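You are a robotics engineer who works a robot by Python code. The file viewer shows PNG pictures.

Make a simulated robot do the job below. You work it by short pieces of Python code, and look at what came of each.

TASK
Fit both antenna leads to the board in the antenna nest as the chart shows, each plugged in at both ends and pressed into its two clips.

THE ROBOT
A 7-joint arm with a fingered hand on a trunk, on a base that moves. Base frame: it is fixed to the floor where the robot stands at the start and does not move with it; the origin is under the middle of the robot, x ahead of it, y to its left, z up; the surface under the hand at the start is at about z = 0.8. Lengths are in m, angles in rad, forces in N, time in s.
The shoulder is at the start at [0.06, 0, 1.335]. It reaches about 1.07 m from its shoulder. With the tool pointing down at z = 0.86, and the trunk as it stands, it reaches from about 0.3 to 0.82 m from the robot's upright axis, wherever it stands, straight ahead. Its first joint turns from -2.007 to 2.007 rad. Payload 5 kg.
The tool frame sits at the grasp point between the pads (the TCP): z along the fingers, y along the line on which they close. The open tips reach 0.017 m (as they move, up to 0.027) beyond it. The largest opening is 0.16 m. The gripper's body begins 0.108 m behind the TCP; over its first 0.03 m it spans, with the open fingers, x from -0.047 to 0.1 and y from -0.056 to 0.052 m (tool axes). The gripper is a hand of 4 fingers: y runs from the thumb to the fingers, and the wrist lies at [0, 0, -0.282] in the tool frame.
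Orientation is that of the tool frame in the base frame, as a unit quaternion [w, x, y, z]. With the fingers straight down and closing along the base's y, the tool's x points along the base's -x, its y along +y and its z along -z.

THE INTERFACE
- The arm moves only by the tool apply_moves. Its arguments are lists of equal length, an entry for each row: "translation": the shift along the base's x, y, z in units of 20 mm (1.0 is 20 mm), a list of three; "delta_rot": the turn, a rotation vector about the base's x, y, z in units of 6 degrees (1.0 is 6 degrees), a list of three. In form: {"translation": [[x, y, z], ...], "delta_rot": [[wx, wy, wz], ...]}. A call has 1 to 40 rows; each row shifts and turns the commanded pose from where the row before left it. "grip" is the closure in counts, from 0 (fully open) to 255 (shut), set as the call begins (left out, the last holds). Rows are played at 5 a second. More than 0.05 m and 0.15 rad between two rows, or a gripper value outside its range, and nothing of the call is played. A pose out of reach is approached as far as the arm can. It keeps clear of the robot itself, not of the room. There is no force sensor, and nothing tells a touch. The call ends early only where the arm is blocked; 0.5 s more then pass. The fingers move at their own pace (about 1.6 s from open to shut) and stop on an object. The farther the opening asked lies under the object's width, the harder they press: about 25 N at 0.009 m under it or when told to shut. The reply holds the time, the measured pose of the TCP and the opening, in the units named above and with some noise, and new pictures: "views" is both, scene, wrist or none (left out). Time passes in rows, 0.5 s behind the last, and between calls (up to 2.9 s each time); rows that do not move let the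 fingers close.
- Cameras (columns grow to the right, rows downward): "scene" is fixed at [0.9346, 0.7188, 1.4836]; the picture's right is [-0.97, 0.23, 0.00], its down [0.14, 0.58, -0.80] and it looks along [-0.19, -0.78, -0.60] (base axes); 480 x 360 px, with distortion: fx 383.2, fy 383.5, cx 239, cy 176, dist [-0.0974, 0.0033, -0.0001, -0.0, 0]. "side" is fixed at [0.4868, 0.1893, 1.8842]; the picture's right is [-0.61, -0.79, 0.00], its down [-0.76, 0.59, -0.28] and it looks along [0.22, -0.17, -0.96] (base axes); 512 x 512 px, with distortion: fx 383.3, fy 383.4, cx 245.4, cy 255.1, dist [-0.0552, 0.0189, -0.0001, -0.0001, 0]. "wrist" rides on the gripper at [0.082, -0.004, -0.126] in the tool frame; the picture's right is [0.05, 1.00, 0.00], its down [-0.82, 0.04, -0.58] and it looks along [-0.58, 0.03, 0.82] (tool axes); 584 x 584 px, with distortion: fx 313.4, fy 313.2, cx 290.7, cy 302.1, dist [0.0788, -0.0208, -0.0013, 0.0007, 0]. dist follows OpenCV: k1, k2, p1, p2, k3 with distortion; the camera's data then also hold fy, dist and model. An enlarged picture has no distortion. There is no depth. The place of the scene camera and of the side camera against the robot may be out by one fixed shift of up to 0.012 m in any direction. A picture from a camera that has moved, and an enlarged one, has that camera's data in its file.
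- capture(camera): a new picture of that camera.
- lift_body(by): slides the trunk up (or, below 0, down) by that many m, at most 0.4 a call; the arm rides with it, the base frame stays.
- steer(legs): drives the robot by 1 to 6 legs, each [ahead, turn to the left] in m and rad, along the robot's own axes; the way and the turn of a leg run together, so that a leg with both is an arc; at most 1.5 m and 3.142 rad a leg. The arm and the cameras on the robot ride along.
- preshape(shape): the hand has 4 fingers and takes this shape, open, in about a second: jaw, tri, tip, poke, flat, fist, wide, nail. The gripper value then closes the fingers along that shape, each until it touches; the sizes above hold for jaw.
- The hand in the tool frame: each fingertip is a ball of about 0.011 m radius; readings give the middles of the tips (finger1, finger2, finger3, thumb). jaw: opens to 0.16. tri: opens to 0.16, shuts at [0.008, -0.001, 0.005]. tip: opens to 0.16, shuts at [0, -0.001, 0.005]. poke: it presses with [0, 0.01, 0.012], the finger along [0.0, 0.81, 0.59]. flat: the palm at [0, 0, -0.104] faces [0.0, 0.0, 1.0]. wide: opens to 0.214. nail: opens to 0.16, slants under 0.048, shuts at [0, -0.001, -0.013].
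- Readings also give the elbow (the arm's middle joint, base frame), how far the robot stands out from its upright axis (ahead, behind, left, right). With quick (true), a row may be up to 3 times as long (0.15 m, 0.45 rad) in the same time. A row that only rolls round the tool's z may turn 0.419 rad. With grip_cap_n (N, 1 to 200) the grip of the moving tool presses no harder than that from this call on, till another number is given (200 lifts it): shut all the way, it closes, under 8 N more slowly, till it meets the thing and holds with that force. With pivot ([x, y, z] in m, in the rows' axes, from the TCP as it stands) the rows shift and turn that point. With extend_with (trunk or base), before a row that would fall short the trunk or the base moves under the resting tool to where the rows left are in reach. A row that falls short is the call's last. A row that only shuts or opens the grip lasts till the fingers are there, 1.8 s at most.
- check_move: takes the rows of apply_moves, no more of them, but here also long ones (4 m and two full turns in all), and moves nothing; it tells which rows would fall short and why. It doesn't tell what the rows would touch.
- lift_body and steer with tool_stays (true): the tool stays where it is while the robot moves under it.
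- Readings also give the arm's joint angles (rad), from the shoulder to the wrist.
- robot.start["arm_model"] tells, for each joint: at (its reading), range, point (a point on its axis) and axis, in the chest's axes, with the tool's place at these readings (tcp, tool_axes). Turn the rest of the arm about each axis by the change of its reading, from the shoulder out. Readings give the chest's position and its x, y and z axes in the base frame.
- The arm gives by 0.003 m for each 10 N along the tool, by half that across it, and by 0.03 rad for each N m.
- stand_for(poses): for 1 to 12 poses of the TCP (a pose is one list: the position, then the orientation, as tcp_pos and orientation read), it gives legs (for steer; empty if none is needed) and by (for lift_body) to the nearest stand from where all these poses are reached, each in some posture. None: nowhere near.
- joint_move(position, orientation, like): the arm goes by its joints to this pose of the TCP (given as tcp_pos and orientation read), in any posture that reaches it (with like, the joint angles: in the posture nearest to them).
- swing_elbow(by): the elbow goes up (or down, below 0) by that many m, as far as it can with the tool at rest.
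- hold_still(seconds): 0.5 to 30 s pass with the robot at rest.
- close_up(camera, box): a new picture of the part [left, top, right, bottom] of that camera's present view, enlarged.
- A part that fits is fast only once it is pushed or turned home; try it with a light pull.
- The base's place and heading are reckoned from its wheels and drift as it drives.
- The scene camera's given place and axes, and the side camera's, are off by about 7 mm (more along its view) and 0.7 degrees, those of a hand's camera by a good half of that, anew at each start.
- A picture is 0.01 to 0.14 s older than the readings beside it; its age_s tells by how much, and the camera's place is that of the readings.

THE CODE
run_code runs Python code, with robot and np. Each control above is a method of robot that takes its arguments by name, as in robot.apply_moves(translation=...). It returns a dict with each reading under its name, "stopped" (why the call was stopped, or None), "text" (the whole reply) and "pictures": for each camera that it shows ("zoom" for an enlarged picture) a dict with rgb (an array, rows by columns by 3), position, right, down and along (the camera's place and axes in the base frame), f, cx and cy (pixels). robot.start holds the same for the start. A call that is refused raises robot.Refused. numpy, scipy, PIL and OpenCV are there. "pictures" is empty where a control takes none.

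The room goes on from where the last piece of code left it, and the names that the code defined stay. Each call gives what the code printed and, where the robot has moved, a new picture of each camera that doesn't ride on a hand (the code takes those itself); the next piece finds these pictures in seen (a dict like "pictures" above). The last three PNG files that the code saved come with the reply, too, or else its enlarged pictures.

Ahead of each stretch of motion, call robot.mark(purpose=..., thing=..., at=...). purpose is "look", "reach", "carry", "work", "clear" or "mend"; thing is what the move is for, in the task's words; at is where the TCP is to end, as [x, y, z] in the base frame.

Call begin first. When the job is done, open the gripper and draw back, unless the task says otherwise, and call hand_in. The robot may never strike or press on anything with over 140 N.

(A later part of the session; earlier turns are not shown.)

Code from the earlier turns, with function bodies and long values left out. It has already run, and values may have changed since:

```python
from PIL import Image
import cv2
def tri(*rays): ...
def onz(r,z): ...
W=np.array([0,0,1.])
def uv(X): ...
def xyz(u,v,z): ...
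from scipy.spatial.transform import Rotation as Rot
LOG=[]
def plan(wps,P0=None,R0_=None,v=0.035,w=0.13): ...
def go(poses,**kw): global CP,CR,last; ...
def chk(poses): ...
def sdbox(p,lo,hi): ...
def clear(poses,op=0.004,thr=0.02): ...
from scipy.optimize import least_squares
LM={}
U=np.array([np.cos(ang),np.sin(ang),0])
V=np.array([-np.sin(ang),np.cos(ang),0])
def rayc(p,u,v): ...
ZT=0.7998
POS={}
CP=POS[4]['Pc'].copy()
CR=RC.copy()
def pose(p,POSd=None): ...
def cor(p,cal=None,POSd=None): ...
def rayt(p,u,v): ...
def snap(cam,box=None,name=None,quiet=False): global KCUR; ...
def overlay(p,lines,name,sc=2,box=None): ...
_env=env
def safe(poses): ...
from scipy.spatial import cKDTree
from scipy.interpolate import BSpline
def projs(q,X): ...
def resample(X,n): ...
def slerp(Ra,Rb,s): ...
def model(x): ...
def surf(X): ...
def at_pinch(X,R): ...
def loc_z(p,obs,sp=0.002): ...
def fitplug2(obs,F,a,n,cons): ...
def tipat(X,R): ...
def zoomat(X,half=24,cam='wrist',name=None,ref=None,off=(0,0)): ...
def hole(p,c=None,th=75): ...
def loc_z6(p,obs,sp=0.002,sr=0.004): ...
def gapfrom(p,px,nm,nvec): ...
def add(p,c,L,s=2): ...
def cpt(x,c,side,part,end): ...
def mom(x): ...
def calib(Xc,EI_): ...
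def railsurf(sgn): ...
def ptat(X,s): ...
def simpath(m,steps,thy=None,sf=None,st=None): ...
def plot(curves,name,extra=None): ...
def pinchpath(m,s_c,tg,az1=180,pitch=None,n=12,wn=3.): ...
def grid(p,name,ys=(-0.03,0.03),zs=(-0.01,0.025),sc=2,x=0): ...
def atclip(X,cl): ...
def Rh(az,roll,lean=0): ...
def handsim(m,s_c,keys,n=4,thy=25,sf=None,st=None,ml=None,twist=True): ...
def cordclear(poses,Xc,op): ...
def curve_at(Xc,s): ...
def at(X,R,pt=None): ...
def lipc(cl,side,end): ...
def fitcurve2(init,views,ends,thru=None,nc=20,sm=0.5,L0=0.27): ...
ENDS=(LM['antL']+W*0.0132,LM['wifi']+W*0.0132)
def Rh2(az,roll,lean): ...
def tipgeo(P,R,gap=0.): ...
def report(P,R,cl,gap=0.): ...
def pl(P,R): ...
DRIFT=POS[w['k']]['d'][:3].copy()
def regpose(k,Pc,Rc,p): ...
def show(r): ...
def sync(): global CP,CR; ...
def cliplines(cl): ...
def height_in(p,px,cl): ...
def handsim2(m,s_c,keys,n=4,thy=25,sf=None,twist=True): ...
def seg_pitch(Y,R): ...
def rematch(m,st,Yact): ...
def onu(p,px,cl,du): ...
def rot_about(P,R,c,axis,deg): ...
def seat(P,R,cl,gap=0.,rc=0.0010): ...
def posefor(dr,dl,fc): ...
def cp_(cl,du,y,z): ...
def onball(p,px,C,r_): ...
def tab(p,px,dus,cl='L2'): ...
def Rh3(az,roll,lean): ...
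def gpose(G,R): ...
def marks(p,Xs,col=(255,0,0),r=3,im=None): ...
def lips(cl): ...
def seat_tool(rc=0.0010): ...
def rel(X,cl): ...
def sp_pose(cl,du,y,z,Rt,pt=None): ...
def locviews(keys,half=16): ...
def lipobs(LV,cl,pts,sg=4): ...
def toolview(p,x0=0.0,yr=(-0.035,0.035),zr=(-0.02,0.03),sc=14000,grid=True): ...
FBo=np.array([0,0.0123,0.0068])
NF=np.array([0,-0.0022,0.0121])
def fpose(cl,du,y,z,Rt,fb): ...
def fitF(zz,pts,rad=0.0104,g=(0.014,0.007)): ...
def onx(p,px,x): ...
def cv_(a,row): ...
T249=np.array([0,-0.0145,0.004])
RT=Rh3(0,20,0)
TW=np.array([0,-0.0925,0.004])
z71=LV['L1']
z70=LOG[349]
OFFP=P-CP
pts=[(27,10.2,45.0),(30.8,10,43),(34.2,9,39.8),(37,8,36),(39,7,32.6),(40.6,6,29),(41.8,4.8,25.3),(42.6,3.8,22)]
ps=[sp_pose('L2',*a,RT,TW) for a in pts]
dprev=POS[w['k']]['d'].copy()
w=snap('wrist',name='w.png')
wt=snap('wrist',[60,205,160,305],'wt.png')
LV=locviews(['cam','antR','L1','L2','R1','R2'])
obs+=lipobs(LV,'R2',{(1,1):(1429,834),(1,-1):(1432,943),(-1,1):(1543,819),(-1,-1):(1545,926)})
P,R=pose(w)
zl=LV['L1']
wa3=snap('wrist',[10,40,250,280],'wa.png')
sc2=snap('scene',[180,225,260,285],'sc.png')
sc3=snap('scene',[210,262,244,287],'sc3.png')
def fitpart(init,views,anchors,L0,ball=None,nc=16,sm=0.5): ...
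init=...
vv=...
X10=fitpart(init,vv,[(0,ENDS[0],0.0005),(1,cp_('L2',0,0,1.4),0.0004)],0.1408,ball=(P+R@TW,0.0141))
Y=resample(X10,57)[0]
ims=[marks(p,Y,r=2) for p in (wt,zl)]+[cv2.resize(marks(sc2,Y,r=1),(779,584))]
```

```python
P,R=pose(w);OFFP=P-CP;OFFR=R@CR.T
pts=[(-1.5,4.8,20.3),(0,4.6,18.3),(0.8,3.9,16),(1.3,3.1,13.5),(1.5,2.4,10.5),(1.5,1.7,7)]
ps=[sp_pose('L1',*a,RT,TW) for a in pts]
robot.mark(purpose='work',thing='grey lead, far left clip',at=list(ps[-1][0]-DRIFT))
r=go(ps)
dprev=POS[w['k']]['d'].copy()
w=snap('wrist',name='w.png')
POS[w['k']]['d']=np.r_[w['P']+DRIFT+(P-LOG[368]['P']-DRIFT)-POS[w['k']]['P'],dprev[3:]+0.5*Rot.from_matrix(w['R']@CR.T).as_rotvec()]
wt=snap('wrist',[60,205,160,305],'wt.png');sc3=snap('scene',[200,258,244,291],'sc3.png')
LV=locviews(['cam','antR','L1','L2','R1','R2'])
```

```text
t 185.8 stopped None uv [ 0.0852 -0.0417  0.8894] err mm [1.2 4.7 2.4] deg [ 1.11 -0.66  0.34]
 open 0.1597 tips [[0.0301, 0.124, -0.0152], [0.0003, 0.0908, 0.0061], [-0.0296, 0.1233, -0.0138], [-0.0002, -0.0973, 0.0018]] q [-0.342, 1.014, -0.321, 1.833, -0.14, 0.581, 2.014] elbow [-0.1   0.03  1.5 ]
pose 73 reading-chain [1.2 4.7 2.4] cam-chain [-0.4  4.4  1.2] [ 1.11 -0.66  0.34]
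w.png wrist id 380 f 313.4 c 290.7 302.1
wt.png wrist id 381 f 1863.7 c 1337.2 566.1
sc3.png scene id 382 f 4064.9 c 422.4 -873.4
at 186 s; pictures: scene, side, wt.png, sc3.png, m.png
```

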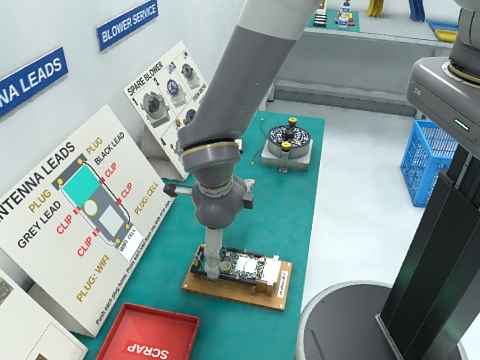

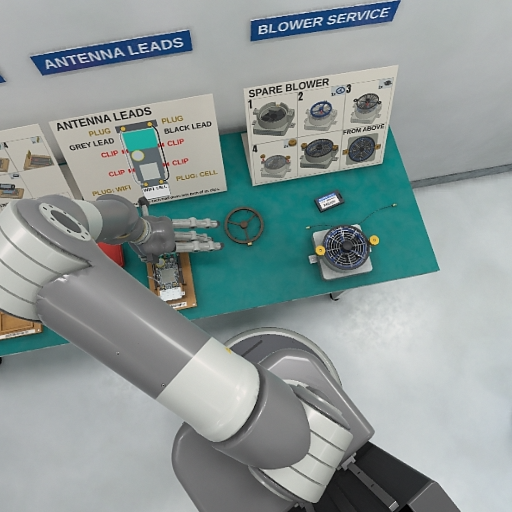

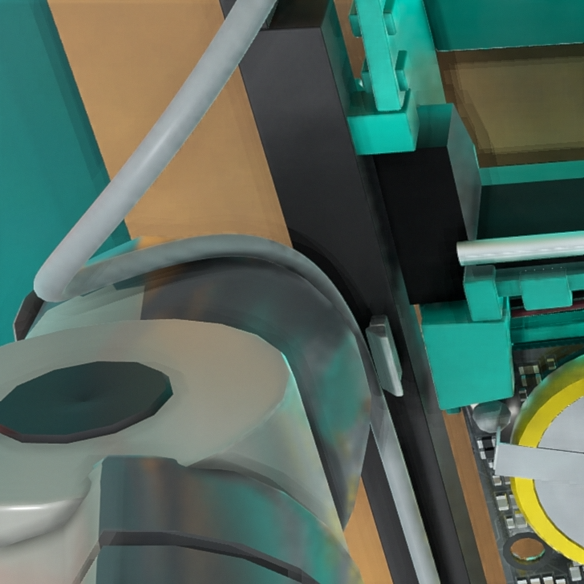

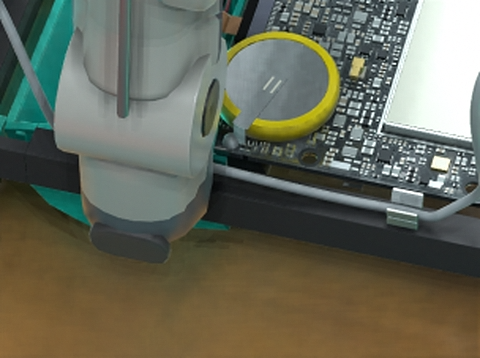

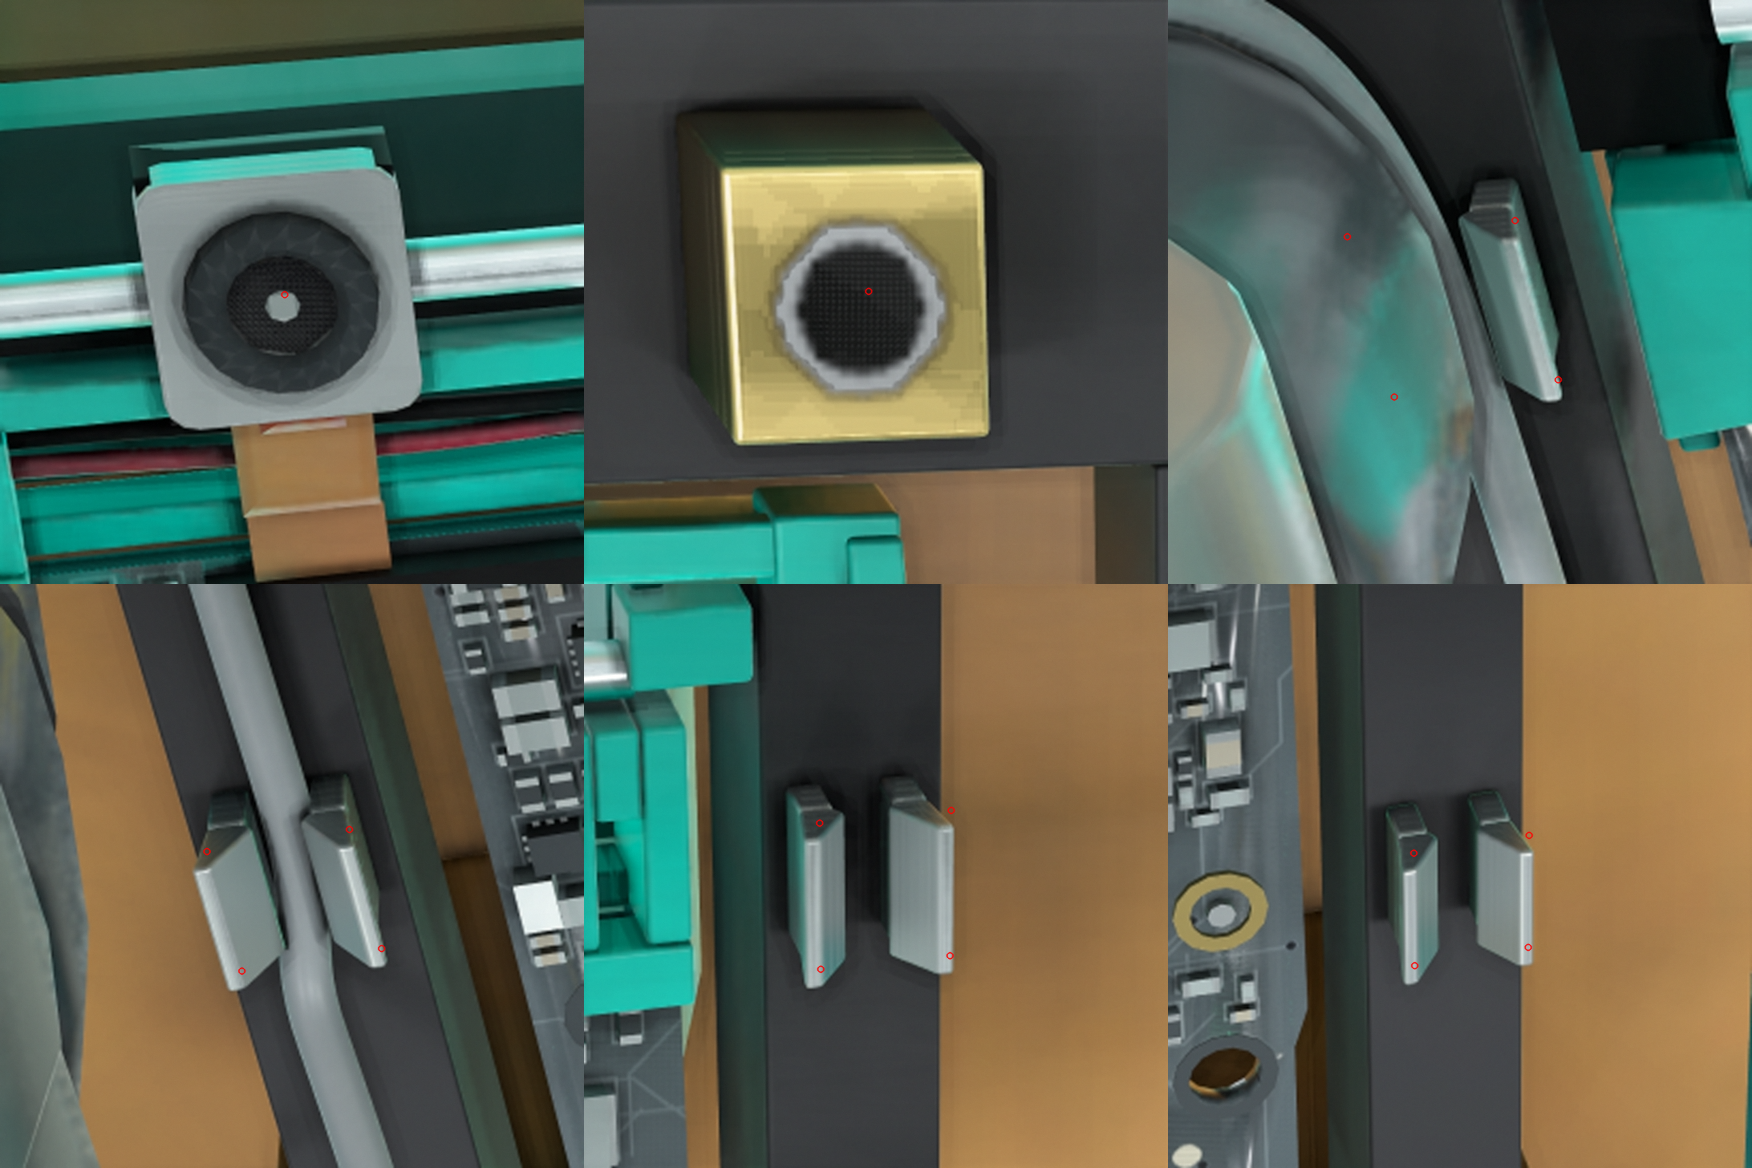

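```python
obs=[(LM['cam'],(282,306),LV['cam'],4),(LM['antR'],(860-584,309),LV['antR'],4)]
obs+=lipobs(LV,'L1',{(-1,1):(1507,240),(-1,-1):(1552,396)},3)
obs+=lipobs(LV,'L2',{(1,1):(202,870),(1,-1):(235,986),(-1,1):(345,849),(-1,-1):(378,963)},3)
obs+=lipobs(LV,'R1',{(1,1):(812,840),(1,-1):(814,983),(-1,1):(945,828),(-1,-1):(945,969)})
obs+=lipobs(LV,'R2',{(1,1):(1410,872),(1,-1):(1411,980),(-1,1):(1526,854),(-1,-1):(1526,961)})
loc_z6(w,obs,sp=0.004,sr=0.01)
P,R=pose(w);print('off',np.round([(P-CP-OFFP)@a*1e3 for a in (U,V,W)],2),np.degrees(R.T@Rot.from_matrix(R@(OFFR@CR).T).as_rotvec()).round(2))
TBn=fitF(wt,[(250,260),(300,277),(340,315),(362,360),(369,410),(362,470),(345,520),(200,258)],0.013,(-0.097,0.002));print('T',rel(P+R@TBn,'L1'))
zl=LV['L1']
im=marks(zl,[cp_('L1',d,0,1.1) for d in (-12,-9,-6,-3,0,3,6,9)],(0,255,0));im=marks(zl,[cp_('L1',d,0,3.1) for d in (-12,-9,-6,-3,0,3,6,9)],im=im);im=marks(zl,lips('L1'),(0,0,255),im=im)
im2=marks(sc3,[cp_('L1',d,0,1.1) for d in range(-45,0,5)],(0,255,0),1);im2=marks(sc3,[cp_('L1',d,0,3.1) for d in range(-45,0,5)],r=1,im=im2)
Image.fromarray(im).resize((1168,1168),Image.BICUBIC).save('m.png');Image.fromarray(im2).resize((1440,1077),Image.BICUBIC).save('m2.png')
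```

```text
loc [ 2.34  1.81  1.71  5.83 -6.28  5.15] [-1.   1.3  0.  -0.2  0.6 -0.7  0.   0.3 -0.1 -0.4  0.6  0.7 -0.3 -0.8 -0.5  0.9  0.5 -0.4  0.3  0.4  0.2 -0.6 -0.1  0.5  0.  -0.8  0.   0.3 -0.1
 -0.8 -0.3  0.5]
off [1.57 4.26 2.16] [ 1.31  0.48 -0.09]
ball [-95.   -0.7] 0.65
T [ 2.9 10.7 14.7]
at 186 s; pictures: m.png, m2.png
```

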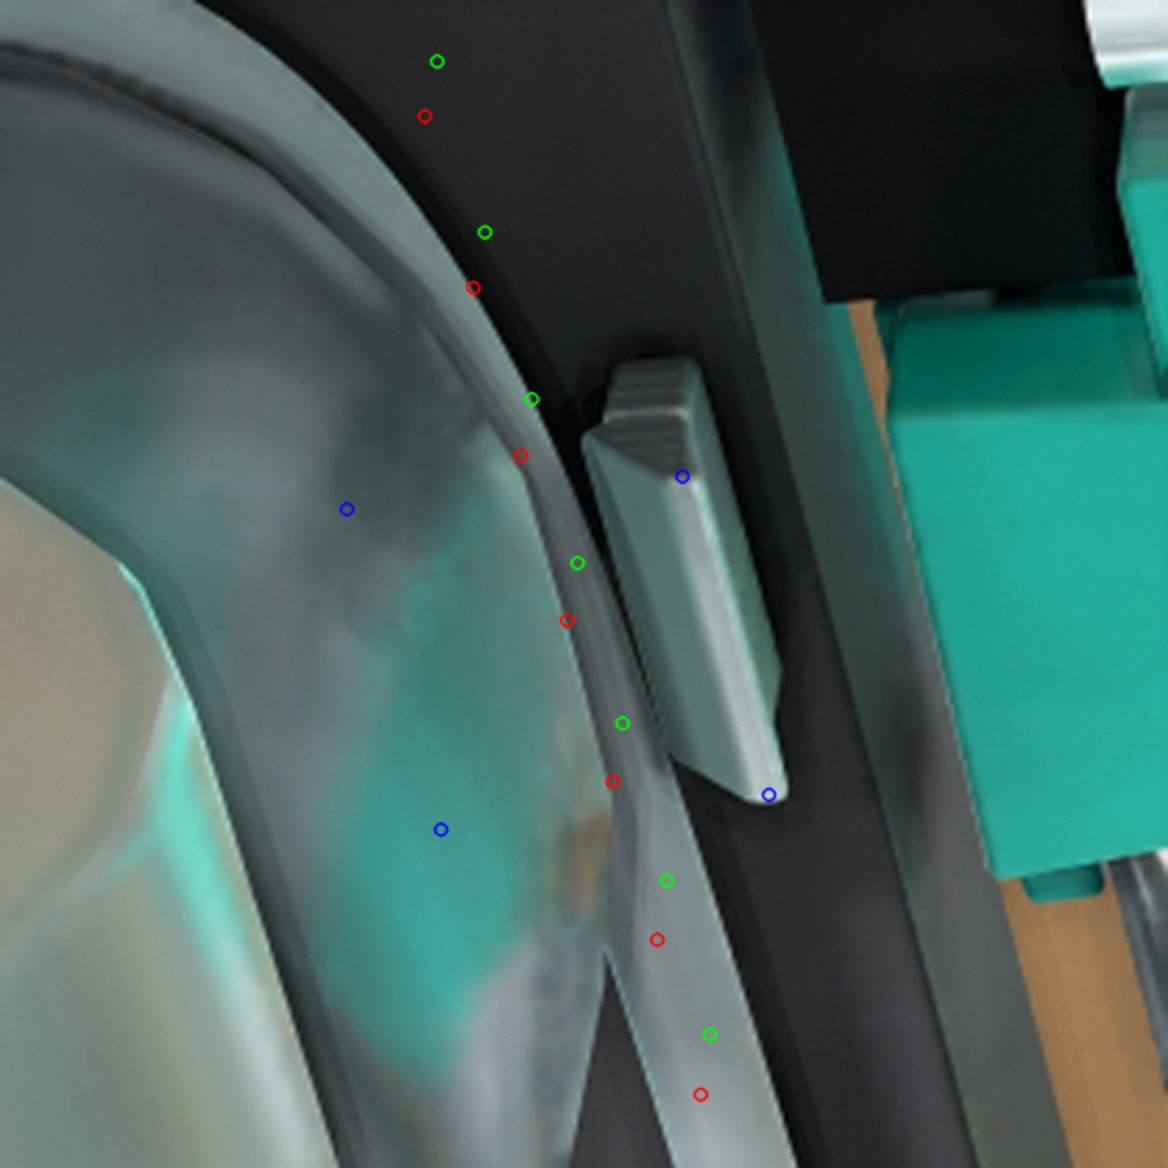

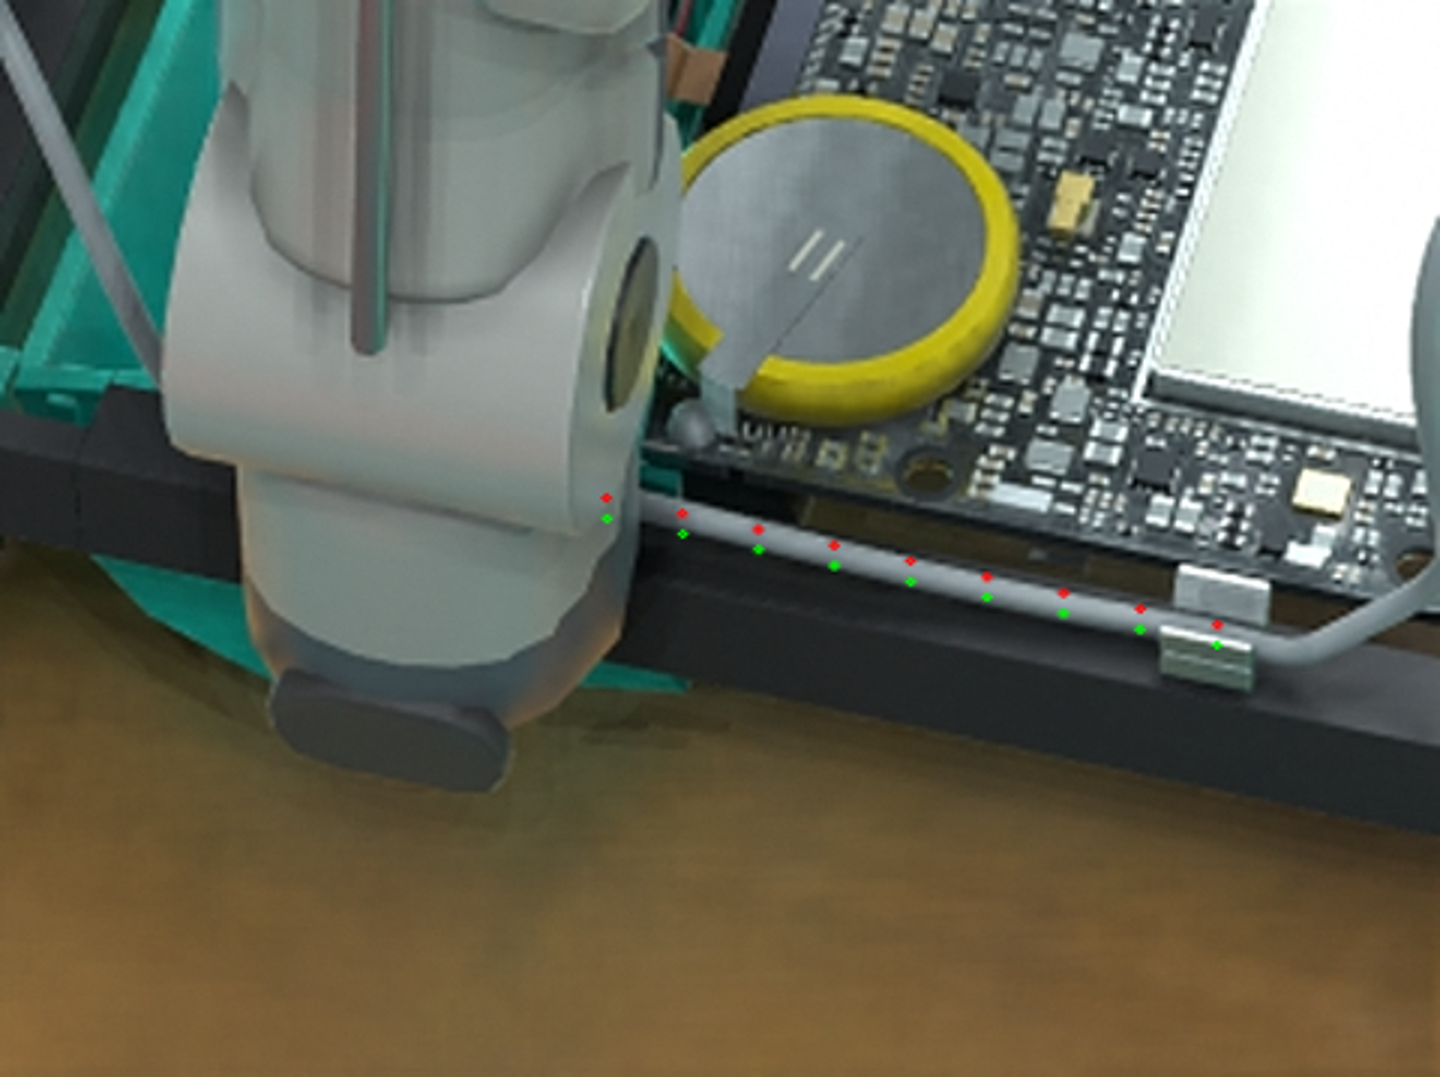

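```python
pts=[(1.3,3.5,13),(1.0,3.0,16.8),(0.8,0.7,16.8),(0.8,-0.5,14.5)]
ps=[sp_pose('L1',*a,RT,TW) for a in pts]
robot.mark(purpose='mend',thing='grey lead, far left clip',at=list(ps[-1][0]-DRIFT))
r=go(ps)
w=snap('wrist',name='w.png')
POS[w['k']]['d']=np.r_[CP+OFFP+W*0.001-POS[w['k']]['P'],POS[72]['d'][3:]]
wt=snap('wrist',[60,205,160,305],'wt.png');sc3=snap('scene',[200,258,244,291],'sc3.png')
LV=locviews(['cam','antR','L1','L2','R1','R2'])
```

```text
t 187.1 stopped None uv [ 0.0835 -0.0476  0.8947] err mm [-1.3  1.9  0.2] deg [ 0.56 -0.43  0.2 ]
 open 0.1588 tips [[0.0301, 0.124, -0.0152], [0.0003, 0.0908, 0.0061], [-0.0296, 0.1233, -0.0138], [-0.0006, -0.0884, 0.0053]] q [-0.353, 1.004, -0.333, 1.845, -0.145, 0.59, 2.012] elbow [-0.1   0.03  1.51]
pose 74 reading-chain [-1.3  1.9  0.2] cam-chain [-3.2  0.8  1. ] [ 0.56 -0.43  0.2 ]
w.png wrist id 389 f 313.4 c 290.7 302.1
wt.png wrist id 390 f 1863.7 c 1337.2 566.1
sc3.png scene id 391 f 4064.9 c 422.4 -873.4
at 187 s; pictures: scene, side, wt.png, sc3.png, m.png
```

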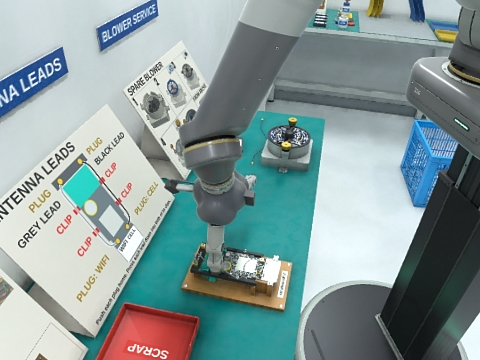

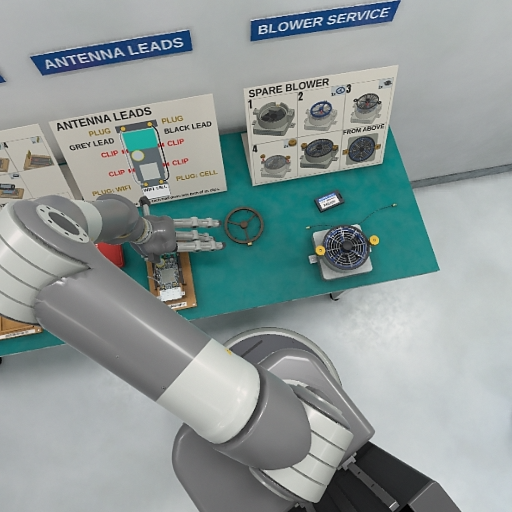

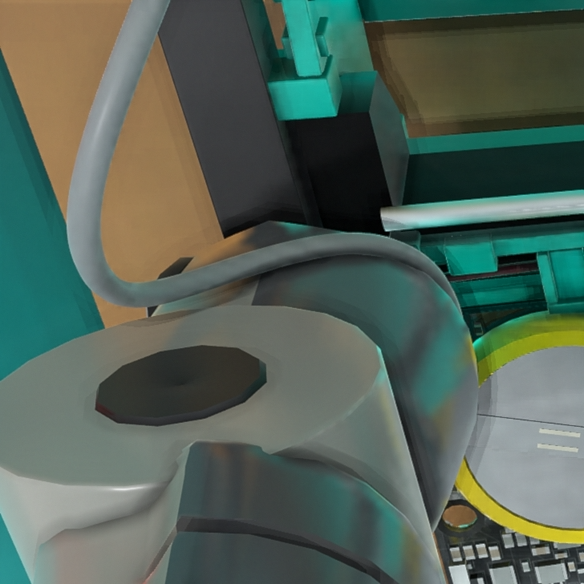

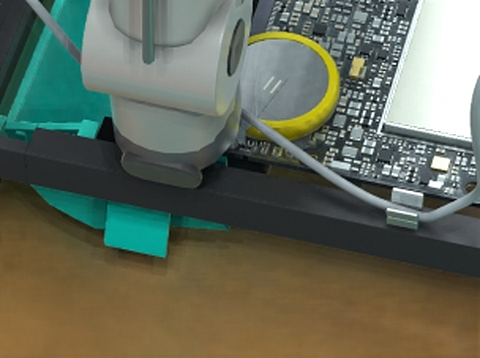

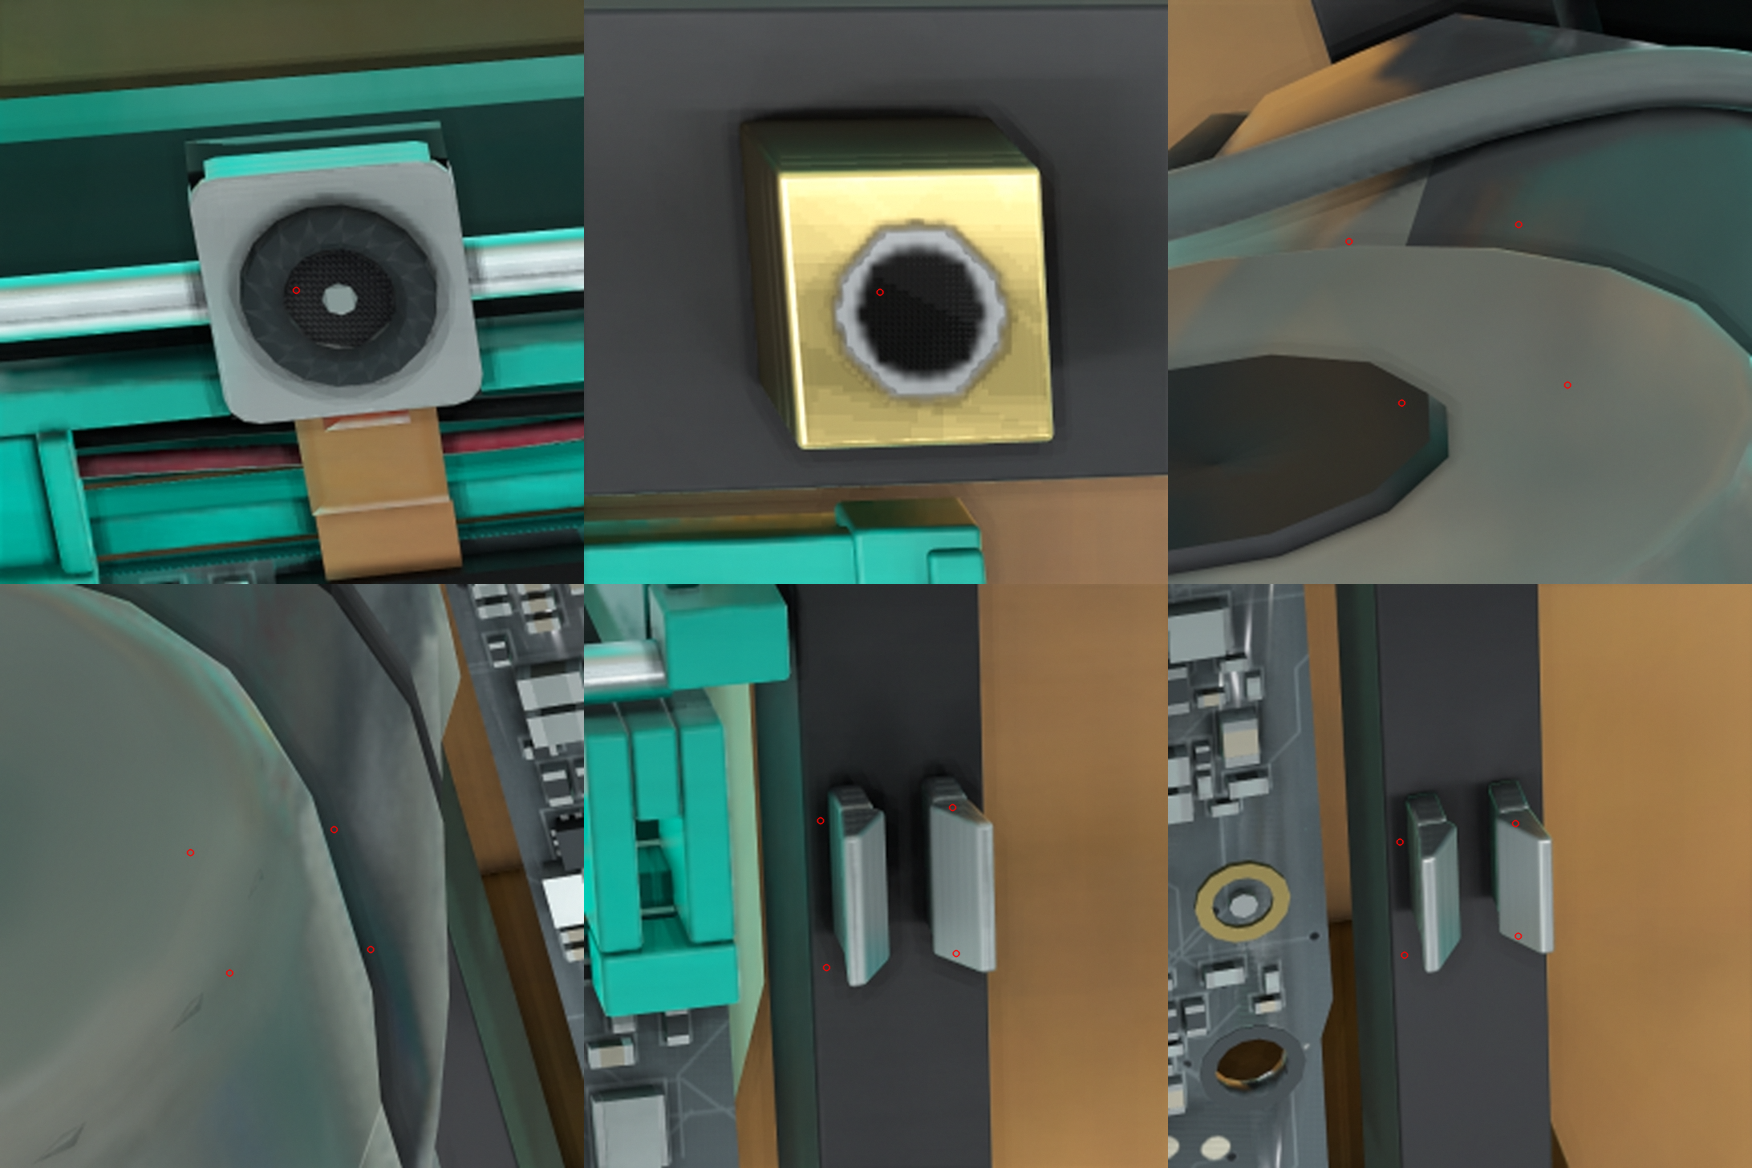

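```python
obs=[(LM['cam'],(340,298),LV['cam'],4),(LM['antR'],(921-584,312),LV['antR'],4)]
obs+=lipobs(LV,'R1',{(1,1):(853,838),(1,-1):(857,981),(-1,1):(985,825),(-1,-1):(987,967)})
obs+=lipobs(LV,'R2',{(1,1):(1429,859),(1,-1):(1431,967),(-1,1):(1544,842),(-1,-1):(1546,949)})
loc_z6(w,obs,sp=0.004,sr=0.01)
P,R=pose(w);print('off',np.round([(P-CP-OFFP)@a*1e3 for a in (U,V,W)],2),np.degrees(R.T@Rot.from_matrix(R@(OFFR@CR).T).as_rotvec()).round(2))
for k,pw,pt,disc,sil in ((71,LOG[357],LOG[365],(177,384),[(205,226),(250,228),(300,236),(350,260),(390,292),(420,335),(430,380),(428,430)]),(73,LOG[380],LOG[381],(85,402),[(300,277),(340,315),(362,360),(369,410),(362,470),(345,520)]),(74,w,wt,(181,385),[(270,221),(330,228),(462,310),(476,370),(474,420),(458,475)])):
    td=onx(pt,disc,0.0135);rs=[rayt(pt,*a) for a in sil]
    s=least_squares(lambda c:[np.linalg.norm(np.cross(np.array([0,td[0]*1e-3+0.0251*np.sin(c[0]),td[1]*1e-3+0.0251*np.cos(c[0])])-o,d))-0.013 for o,d in rs],[-0.3])
    Tq=np.array([0,td[0]*1e-3+0.0251*np.sin(s.x[0]),td[1]*1e-3+0.0251*np.cos(s.x[0])]);Pq,Rq=pose(pw)
    c=rel(Pq+Rq@Tq,'L1');print(k,'td',td.round(1),'ang',np.degrees(s.x).round(1),'T tool',(Tq*1e3).round(1),'T',c,'res',np.abs(s.fun).max().round(4),'lips',[round(float(np.hypot(c[1]-y,c[2]-4.4))-13,1) for y in(2.4,-2.4)],'block',round(float(np.hypot(c[1]+5.3,c[2]-2.8))-13,1))
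sc2=snap('scene',[180,225,260,285],'sc.png');wa3=snap('wrist',[10,80,250,320],'wa.png')
```

```text
loc [ 0.88  0.61  1.16 -0.69 -9.03  5.17] [-0.6  0.4  0.2  0.2  0.1 -0.6  0.4  0.3 -0.1 -0.5  0.2  0.4 -0.2 -0.7  0.3  0.6 -0.2 -0.9 -0.1  0.6]
off [0.45 0.9  1.12] [0.75 0.76 0.04]
71 td [-83.6 -18.5] ang [-21.8] T tool [  0.  -92.9   4.8] T [-22.9  10.8  46.9] res 0.0005 lips [30.3, 31.5] block 33.9
73 td [-88.4 -21.4] ang [-19.1] T tool [  0.  -96.6   2.3] T [ 2.9 11.1 11.4] res 0.0019 lips [-1.8, 2.2] block 5.5
74 td [-83.3 -18.6] ang [-12.7] T tool [  0.  -88.8   5.9] T [ 1.4 -3.3 16.2] res 0.0008 lips [0.1, -1.2] block 0.5
sc.png scene id 398 f 2253.0 c 352.9 -288.6
wa.png wrist id 399 f 787.5 c 679.0 539.0
at 187 s; pictures: sc.png, wa.png
```

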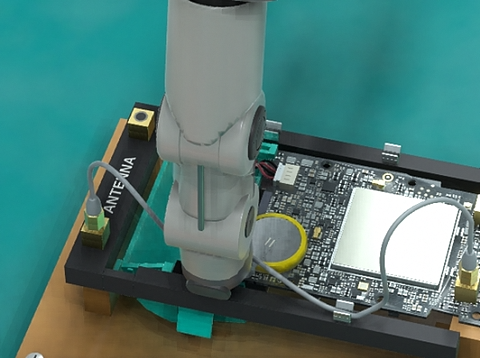

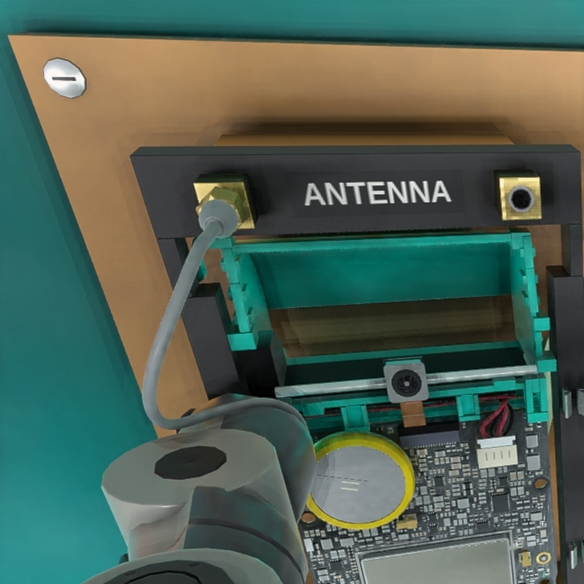

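```python
def box_lines(lo,hi):
    c=[[lo[0],lo[1]],[hi[0],lo[1]],[hi[0],hi[1]],[lo[0],hi[1]]];L=[]
    for i in range(4):
        a,b=c[i],c[(i+1)%4]
        for t in np.arange(0,1,0.1): L.append((xyz(a[0]+(b[0]-a[0])*t,a[1]+(b[1]-a[1])*t,hi[2]),xyz(a[0]+(b[0]-a[0])*(t+0.1),a[1]+(b[1]-a[1])*(t+0.1),hi[2])))
    return L
L_=box_lines([0.06,0.12,0],[0.24,0.29,ZT+0.035])
a=overlay(LOG[277],L_[:8]+L_[-4:],None,2)[:500,:500];b=overlay(LOG[336],L_[:8]+L_[-4:],None,2)[:500,:500]
s0=snap('scene',[90,280,230,360],quiet=True);c=cv2.resize(overlay(s0,L_,None,1),(669,500))
Image.fromarray(np.hstack([a,b,c])).save('m.png')
for az in (0,15,22,28,35):
  for roll in (48,52):
    Rq=Rh3(az,roll,0);Pq=cp_('L1',1,0,11.8)-Rq@FBo
    print(az,roll,'T',rel(Pq+Rq@T249,'L1'),'nail',[rel(Pq+Rq@(FBo+NF+[x,0,0]),'L1').tolist() for x in(-0.0043,0.0043)],end=' ');clear([(Pq,Rq)],0.005,0.008)
```

```text
0 48 T [ 1.  20.  -6.2] nail [[-3.3, -7.5, 2.1], [5.3, -7.5, 2.1]] clear {('nails', 'frame'): (-0.0004, 0), ('nails', 'board'): (0.0017, 0), ('thtip', 'frame'): (0.0048, 0), ('ftip', 'frame'): (-0.0009, 0), ('ftip', 'board'): (0.0013, 0), ('th', 'tray'): (-0.0037, 0)}
0 52 T [ 1.  18.7 -7.6] nail [[-3.3, -8.2, 2.6], [5.3, -8.2, 2.6]] clear {('nails', 'frame'): (0.0, 0), ('nails', 'board'): (0.001, 0), ('thtip', 'frame'): (0.0034, 0), ('ftip', 'frame'): (-0.001, 0), ('ftip', 'board'): (0.0013, 0), ('th', 'tray'): (-0.0086, 0)}
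15 48 T [-4.2 19.3 -6.2] nail [[-1.2, -8.4, 2.1], [7.1, -6.2, 2.1]] clear {('nails', 'frame'): (-0.0004, 0), ('nails', 'board'): (0.0005, 0), ('thtip', 'frame'): (0.0041, 0), ('ftip', 'frame'): (-0.0009, 0), ('ftip', 'board'): (0.0013, 0), ('th', 'tray'): (-0.0037, 0)}
15 52 T [-3.8 18.1 -7.6] nail [[-1.0, -9.0, 2.6], [7.3, -6.8, 2.6]] clear {('nails', 'frame'): (0.0, 0), ('nails', 'board'): (-0.0002, 0), ('thtip', 'frame'): (0.0028, 0), ('ftip', 'frame'): (-0.001, 0), ('ftip', 'board'): (0.0012, 0), ('th', 'tray'): (-0.0086, 0)}
22 48 T [-6.5 18.6 -6.2] nail [[-0.2, -8.6, 2.1], [7.8, -5.4, 2.1]] clear {('nails', 'frame'): (-0.0004, 0), ('nails', 'board'): (0.0001, 0), ('thtip', 'frame'): (0.0033, 0), ('ftip', 'frame'): (-0.0009, 0), ('ftip', 'board'): (0.0013, 0), ('th', 'tray'): (-0.0036, 0)}
22 52 T [-6.  17.3 -7.6] nail [[0.1, -9.2, 2.6], [8.1, -6.0, 2.6]] clear {('nails', 'frame'): (0.0, 0), ('nails', 'board'): (-0.0006, 0), ('thtip', 'frame'): (0.0021, 0), ('ftip', 'frame'): (-0.001, 0), ('ftip', 'board'): (0.0012, 0), ('th', 'tray'): (-0.0054, 0)}
28 48 T [-8.4 17.7 -6.2] nail [[0.7, -8.7, 2.1], [8.3, -4.6, 2.1]] clear {('nails', 'frame'): (-0.0004, 0), ('nails', 'board'): (-0.0002, 0), ('thtip', 'frame'): (0.0025, 0), ('ftip', 'frame'): (-0.0009, 0), ('ftip', 'board'): (0.0013, 0), ('th', 'tray'): (0.0025, 0)}
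28 52 T [-7.8 16.5 -7.6] nail [[1.0, -9.2, 2.6], [8.6, -5.2, 2.6]] clear {('nails', 'frame'): (0.0, 0), ('nails', 'board'): (-0.0008, 0), ('thtip', 'frame'): (0.0013, 0), ('ftip', 'frame'): (-0.001, 0), ('ftip', 'board'): (0.0012, 0), ('th', 'tray'): (0.0019, 0)}
35 48 T [-10.5  16.4  -6.2] nail [[1.8, -8.6, 2.1], [8.8, -3.7, 2.1]] clear {('nails', 'frame'): (-0.0004, 0), ('nails', 'board'): (-0.0004, 0), ('thtip', 'frame'): (0.0012, 0), ('ftip', 'frame'): (-0.0009, 0), ('ftip', 'board'): (0.0012, 0)}
35 52 T [-9.7 15.3 -7.6] nail [[2.2, -9.2, 2.6], [9.2, -4.2, 2.6]] clear {('nails', 'frame'): (0.0, 0), ('nails', 'board'): (-0.001, 0), ('thtip', 'frame'): (0.0001, 0), ('ftip', 'frame'): (-0.001, 0), ('ftip', 'board'): (0.0012, 0)}
at 187 s; pictures: m.png
```

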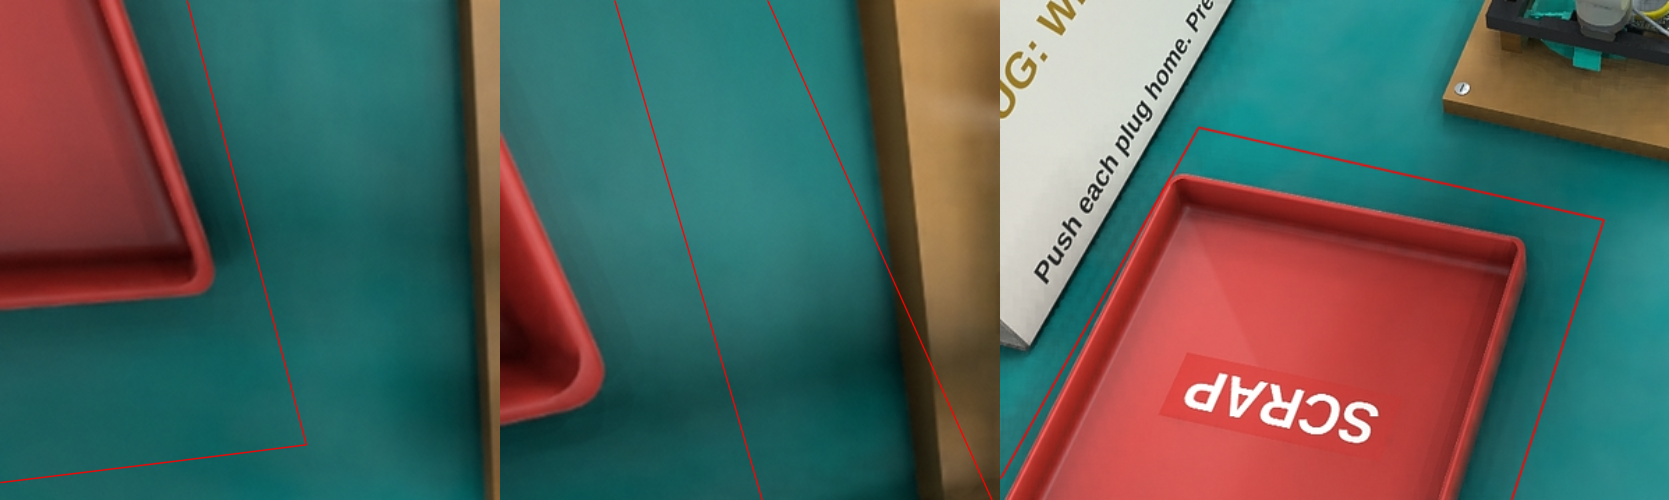

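```python
X,e=tri(rayc(LOG[277],101,138),rayc(LOG[336],47,188),rayc(s0,372,174));print(uv(X),np.round(e,4))
zt=X[2];print(uv(onz(rayc(s0,128,127),zt)),uv(onz(rayc(s0,335,355),zt)))
_env_old=_env
def _env(p):
    E=_env_old(p);E['tray']=sdbox(p,[uv(X_TR)[0]-0.004,uv(X_TR)[1]-0.004,ZT],[0.24,0.32,X_TR[2]+0.002]);return E
X_TR=X.copy()
for az in (0,10):
  for roll in (48,52,55):
    Rq=Rh3(az,roll,0);Pq=cp_('L1',1,0,11.5)-Rq@FBo
    print(az,roll,end=' ');clear([(Pq,Rq)],0.005,0.015)
```

```text
[0.0938 0.1305 0.8211] [0.0004 0.0004 0.0003]
[0.2431 0.1366 0.8211] [0.0789 0.2321 0.8211]
0 48 clear {('nails', 'frame'): (-0.0007, 0), ('nails', 'board'): (0.0017, 0), ('thtip', 'frame'): (0.0048, 0), ('ftip', 'frame'): (-0.0012, 0), ('ftip', 'board'): (0.0011, 0), ('th', 'tray'): (0.0081, 0)}
0 52 clear {('nails', 'frame'): (-0.0003, 0), ('nails', 'board'): (0.001, 0), ('thtip', 'frame'): (0.0034, 0), ('thtip', 'board'): (0.0139, 0), ('ftip', 'frame'): (-0.0013, 0), ('ftip', 'board'): (0.0011, 0), ('th', 'tray'): (0.0018, 0)}
0 55 clear {('nails', 'frame'): (0.0001, 0), ('nails', 'board'): (0.0005, 0), ('thtip', 'frame'): (0.0024, 0), ('thtip', 'board'): (0.0129, 0), ('ftip', 'frame'): (-0.0013, 0), ('ftip', 'board'): (0.001, 0), ('th', 'tray'): (-0.0019, 0)}
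10 48 clear {('nails', 'frame'): (-0.0007, 0), ('nails', 'board'): (0.0009, 0), ('thtip', 'frame'): (0.0045, 0), ('thtip', 'board'): (0.015, 0), ('ftip', 'frame'): (-0.0012, 0), ('ftip', 'board'): (0.0011, 0), ('th', 'tray'): (0.0095, 0)}
10 52 clear {('nails', 'frame'): (-0.0003, 0), ('nails', 'board'): (0.0002, 0), ('thtip', 'frame'): (0.0031, 0), ('thtip', 'board'): (0.0136, 0), ('ftip', 'frame'): (-0.0013, 0), ('ftip', 'board'): (0.001, 0), ('th', 'tray'): (0.006, 0)}
10 55 clear {('nails', 'frame'): (0.0001, 0), ('nails', 'board'): (-0.0003, 0), ('thtip', 'frame'): (0.0021, 0), ('thtip', 'board'): (0.0126, 0), ('ftip', 'frame'): (-0.0013, 0), ('ftip', 'board'): (0.001, 0), ('th', 'tray'): (0.0055, 0)}
at 187 s; pictures: none, as the robot has not moved
```

```python
pts=[(0,1,22),(-8,9,31),(-19,19,37)]
p1=[sp_pose('L1',*a,RT,TW) for a in pts]
RF=Rh3(10,51,0);Fend=np.array([-22,5,47.]);Tend=rel(cp_('L1',*Fend)+RF@(T249-FBo),'L1');print(Tend)
p2=[];n=8
for i in range(1,n+1):
    s=i/n;Tq=np.array(pts[-1])+(Tend-np.array(pts[-1]))*s+np.array([0,6,2])*np.sin(np.pi*s);p2.append(sp_pose('L1',*Tq,slerp(RT,RF,s),TW+(T249-TW)*s))
safe(p1+p2);chk(p1+p2+plan([fpose('L1',1,0,5,RF,FBo)],*p2[-1]))
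robot.mark(purpose='mend',thing='grey lead, far left clip',at=list(p2[-1][0]-DRIFT))
r=go(p1)
wA=snap('wrist',name='wA.png');POS[wA['k']]['d']=np.r_[CP+OFFP-POS[wA['k']]['P'],POS[72]['d'][3:]];w=wA
LVA=locviews(['cam','antR','L1','L2','R1','R2']);Image.open('m.png').save('mA.png');wAa=snap('wrist',[10,60,250,300],'wAa.png');scA=snap('scene',[180,225,260,285],'scA.png')
```

```text
[-25.3  23.8  27.9]
rows 11 net turn 32.5
every row is in reach
fingertips at the last pose, as now bent (base frame): [[0.885, 0.156, 0.95], [0.858, 0.17, 0.911], [0.828, 0.173, 0.949], [0.892, 0.279, 0.772]]
t 188.1 stopped None uv [ 0.0664 -0.0286  0.9171] err mm [0.8 0.2 0.1] deg [-0.19 -0.01  0.14]
 open 0.1598 tips [[0.0301, 0.124, -0.0152], [0.0003, 0.0908, 0.0061], [-0.0296, 0.1233, -0.0138], [-0.0001, -0.0934, 0.0034]] q [-0.415, 0.949, -0.339, 1.881, -0.171, 0.634, 2.059] elbow [-0.12  0.04  1.53]
pose 75 reading-chain [0.8 0.2 0.1] cam-chain [-1.7  2.2 -0.9] [-0.19 -0.01  0.14]
wA.png wrist id 401 f 313.4 c 290.7 302.1
wAa.png wrist id 408 f 792.3 c 681.0 588.3
scA.png scene id 409 f 2253.0 c 352.9 -288.6
at 188 s; pictures: scene, side, mA.png, wAa.png, scA.png
```

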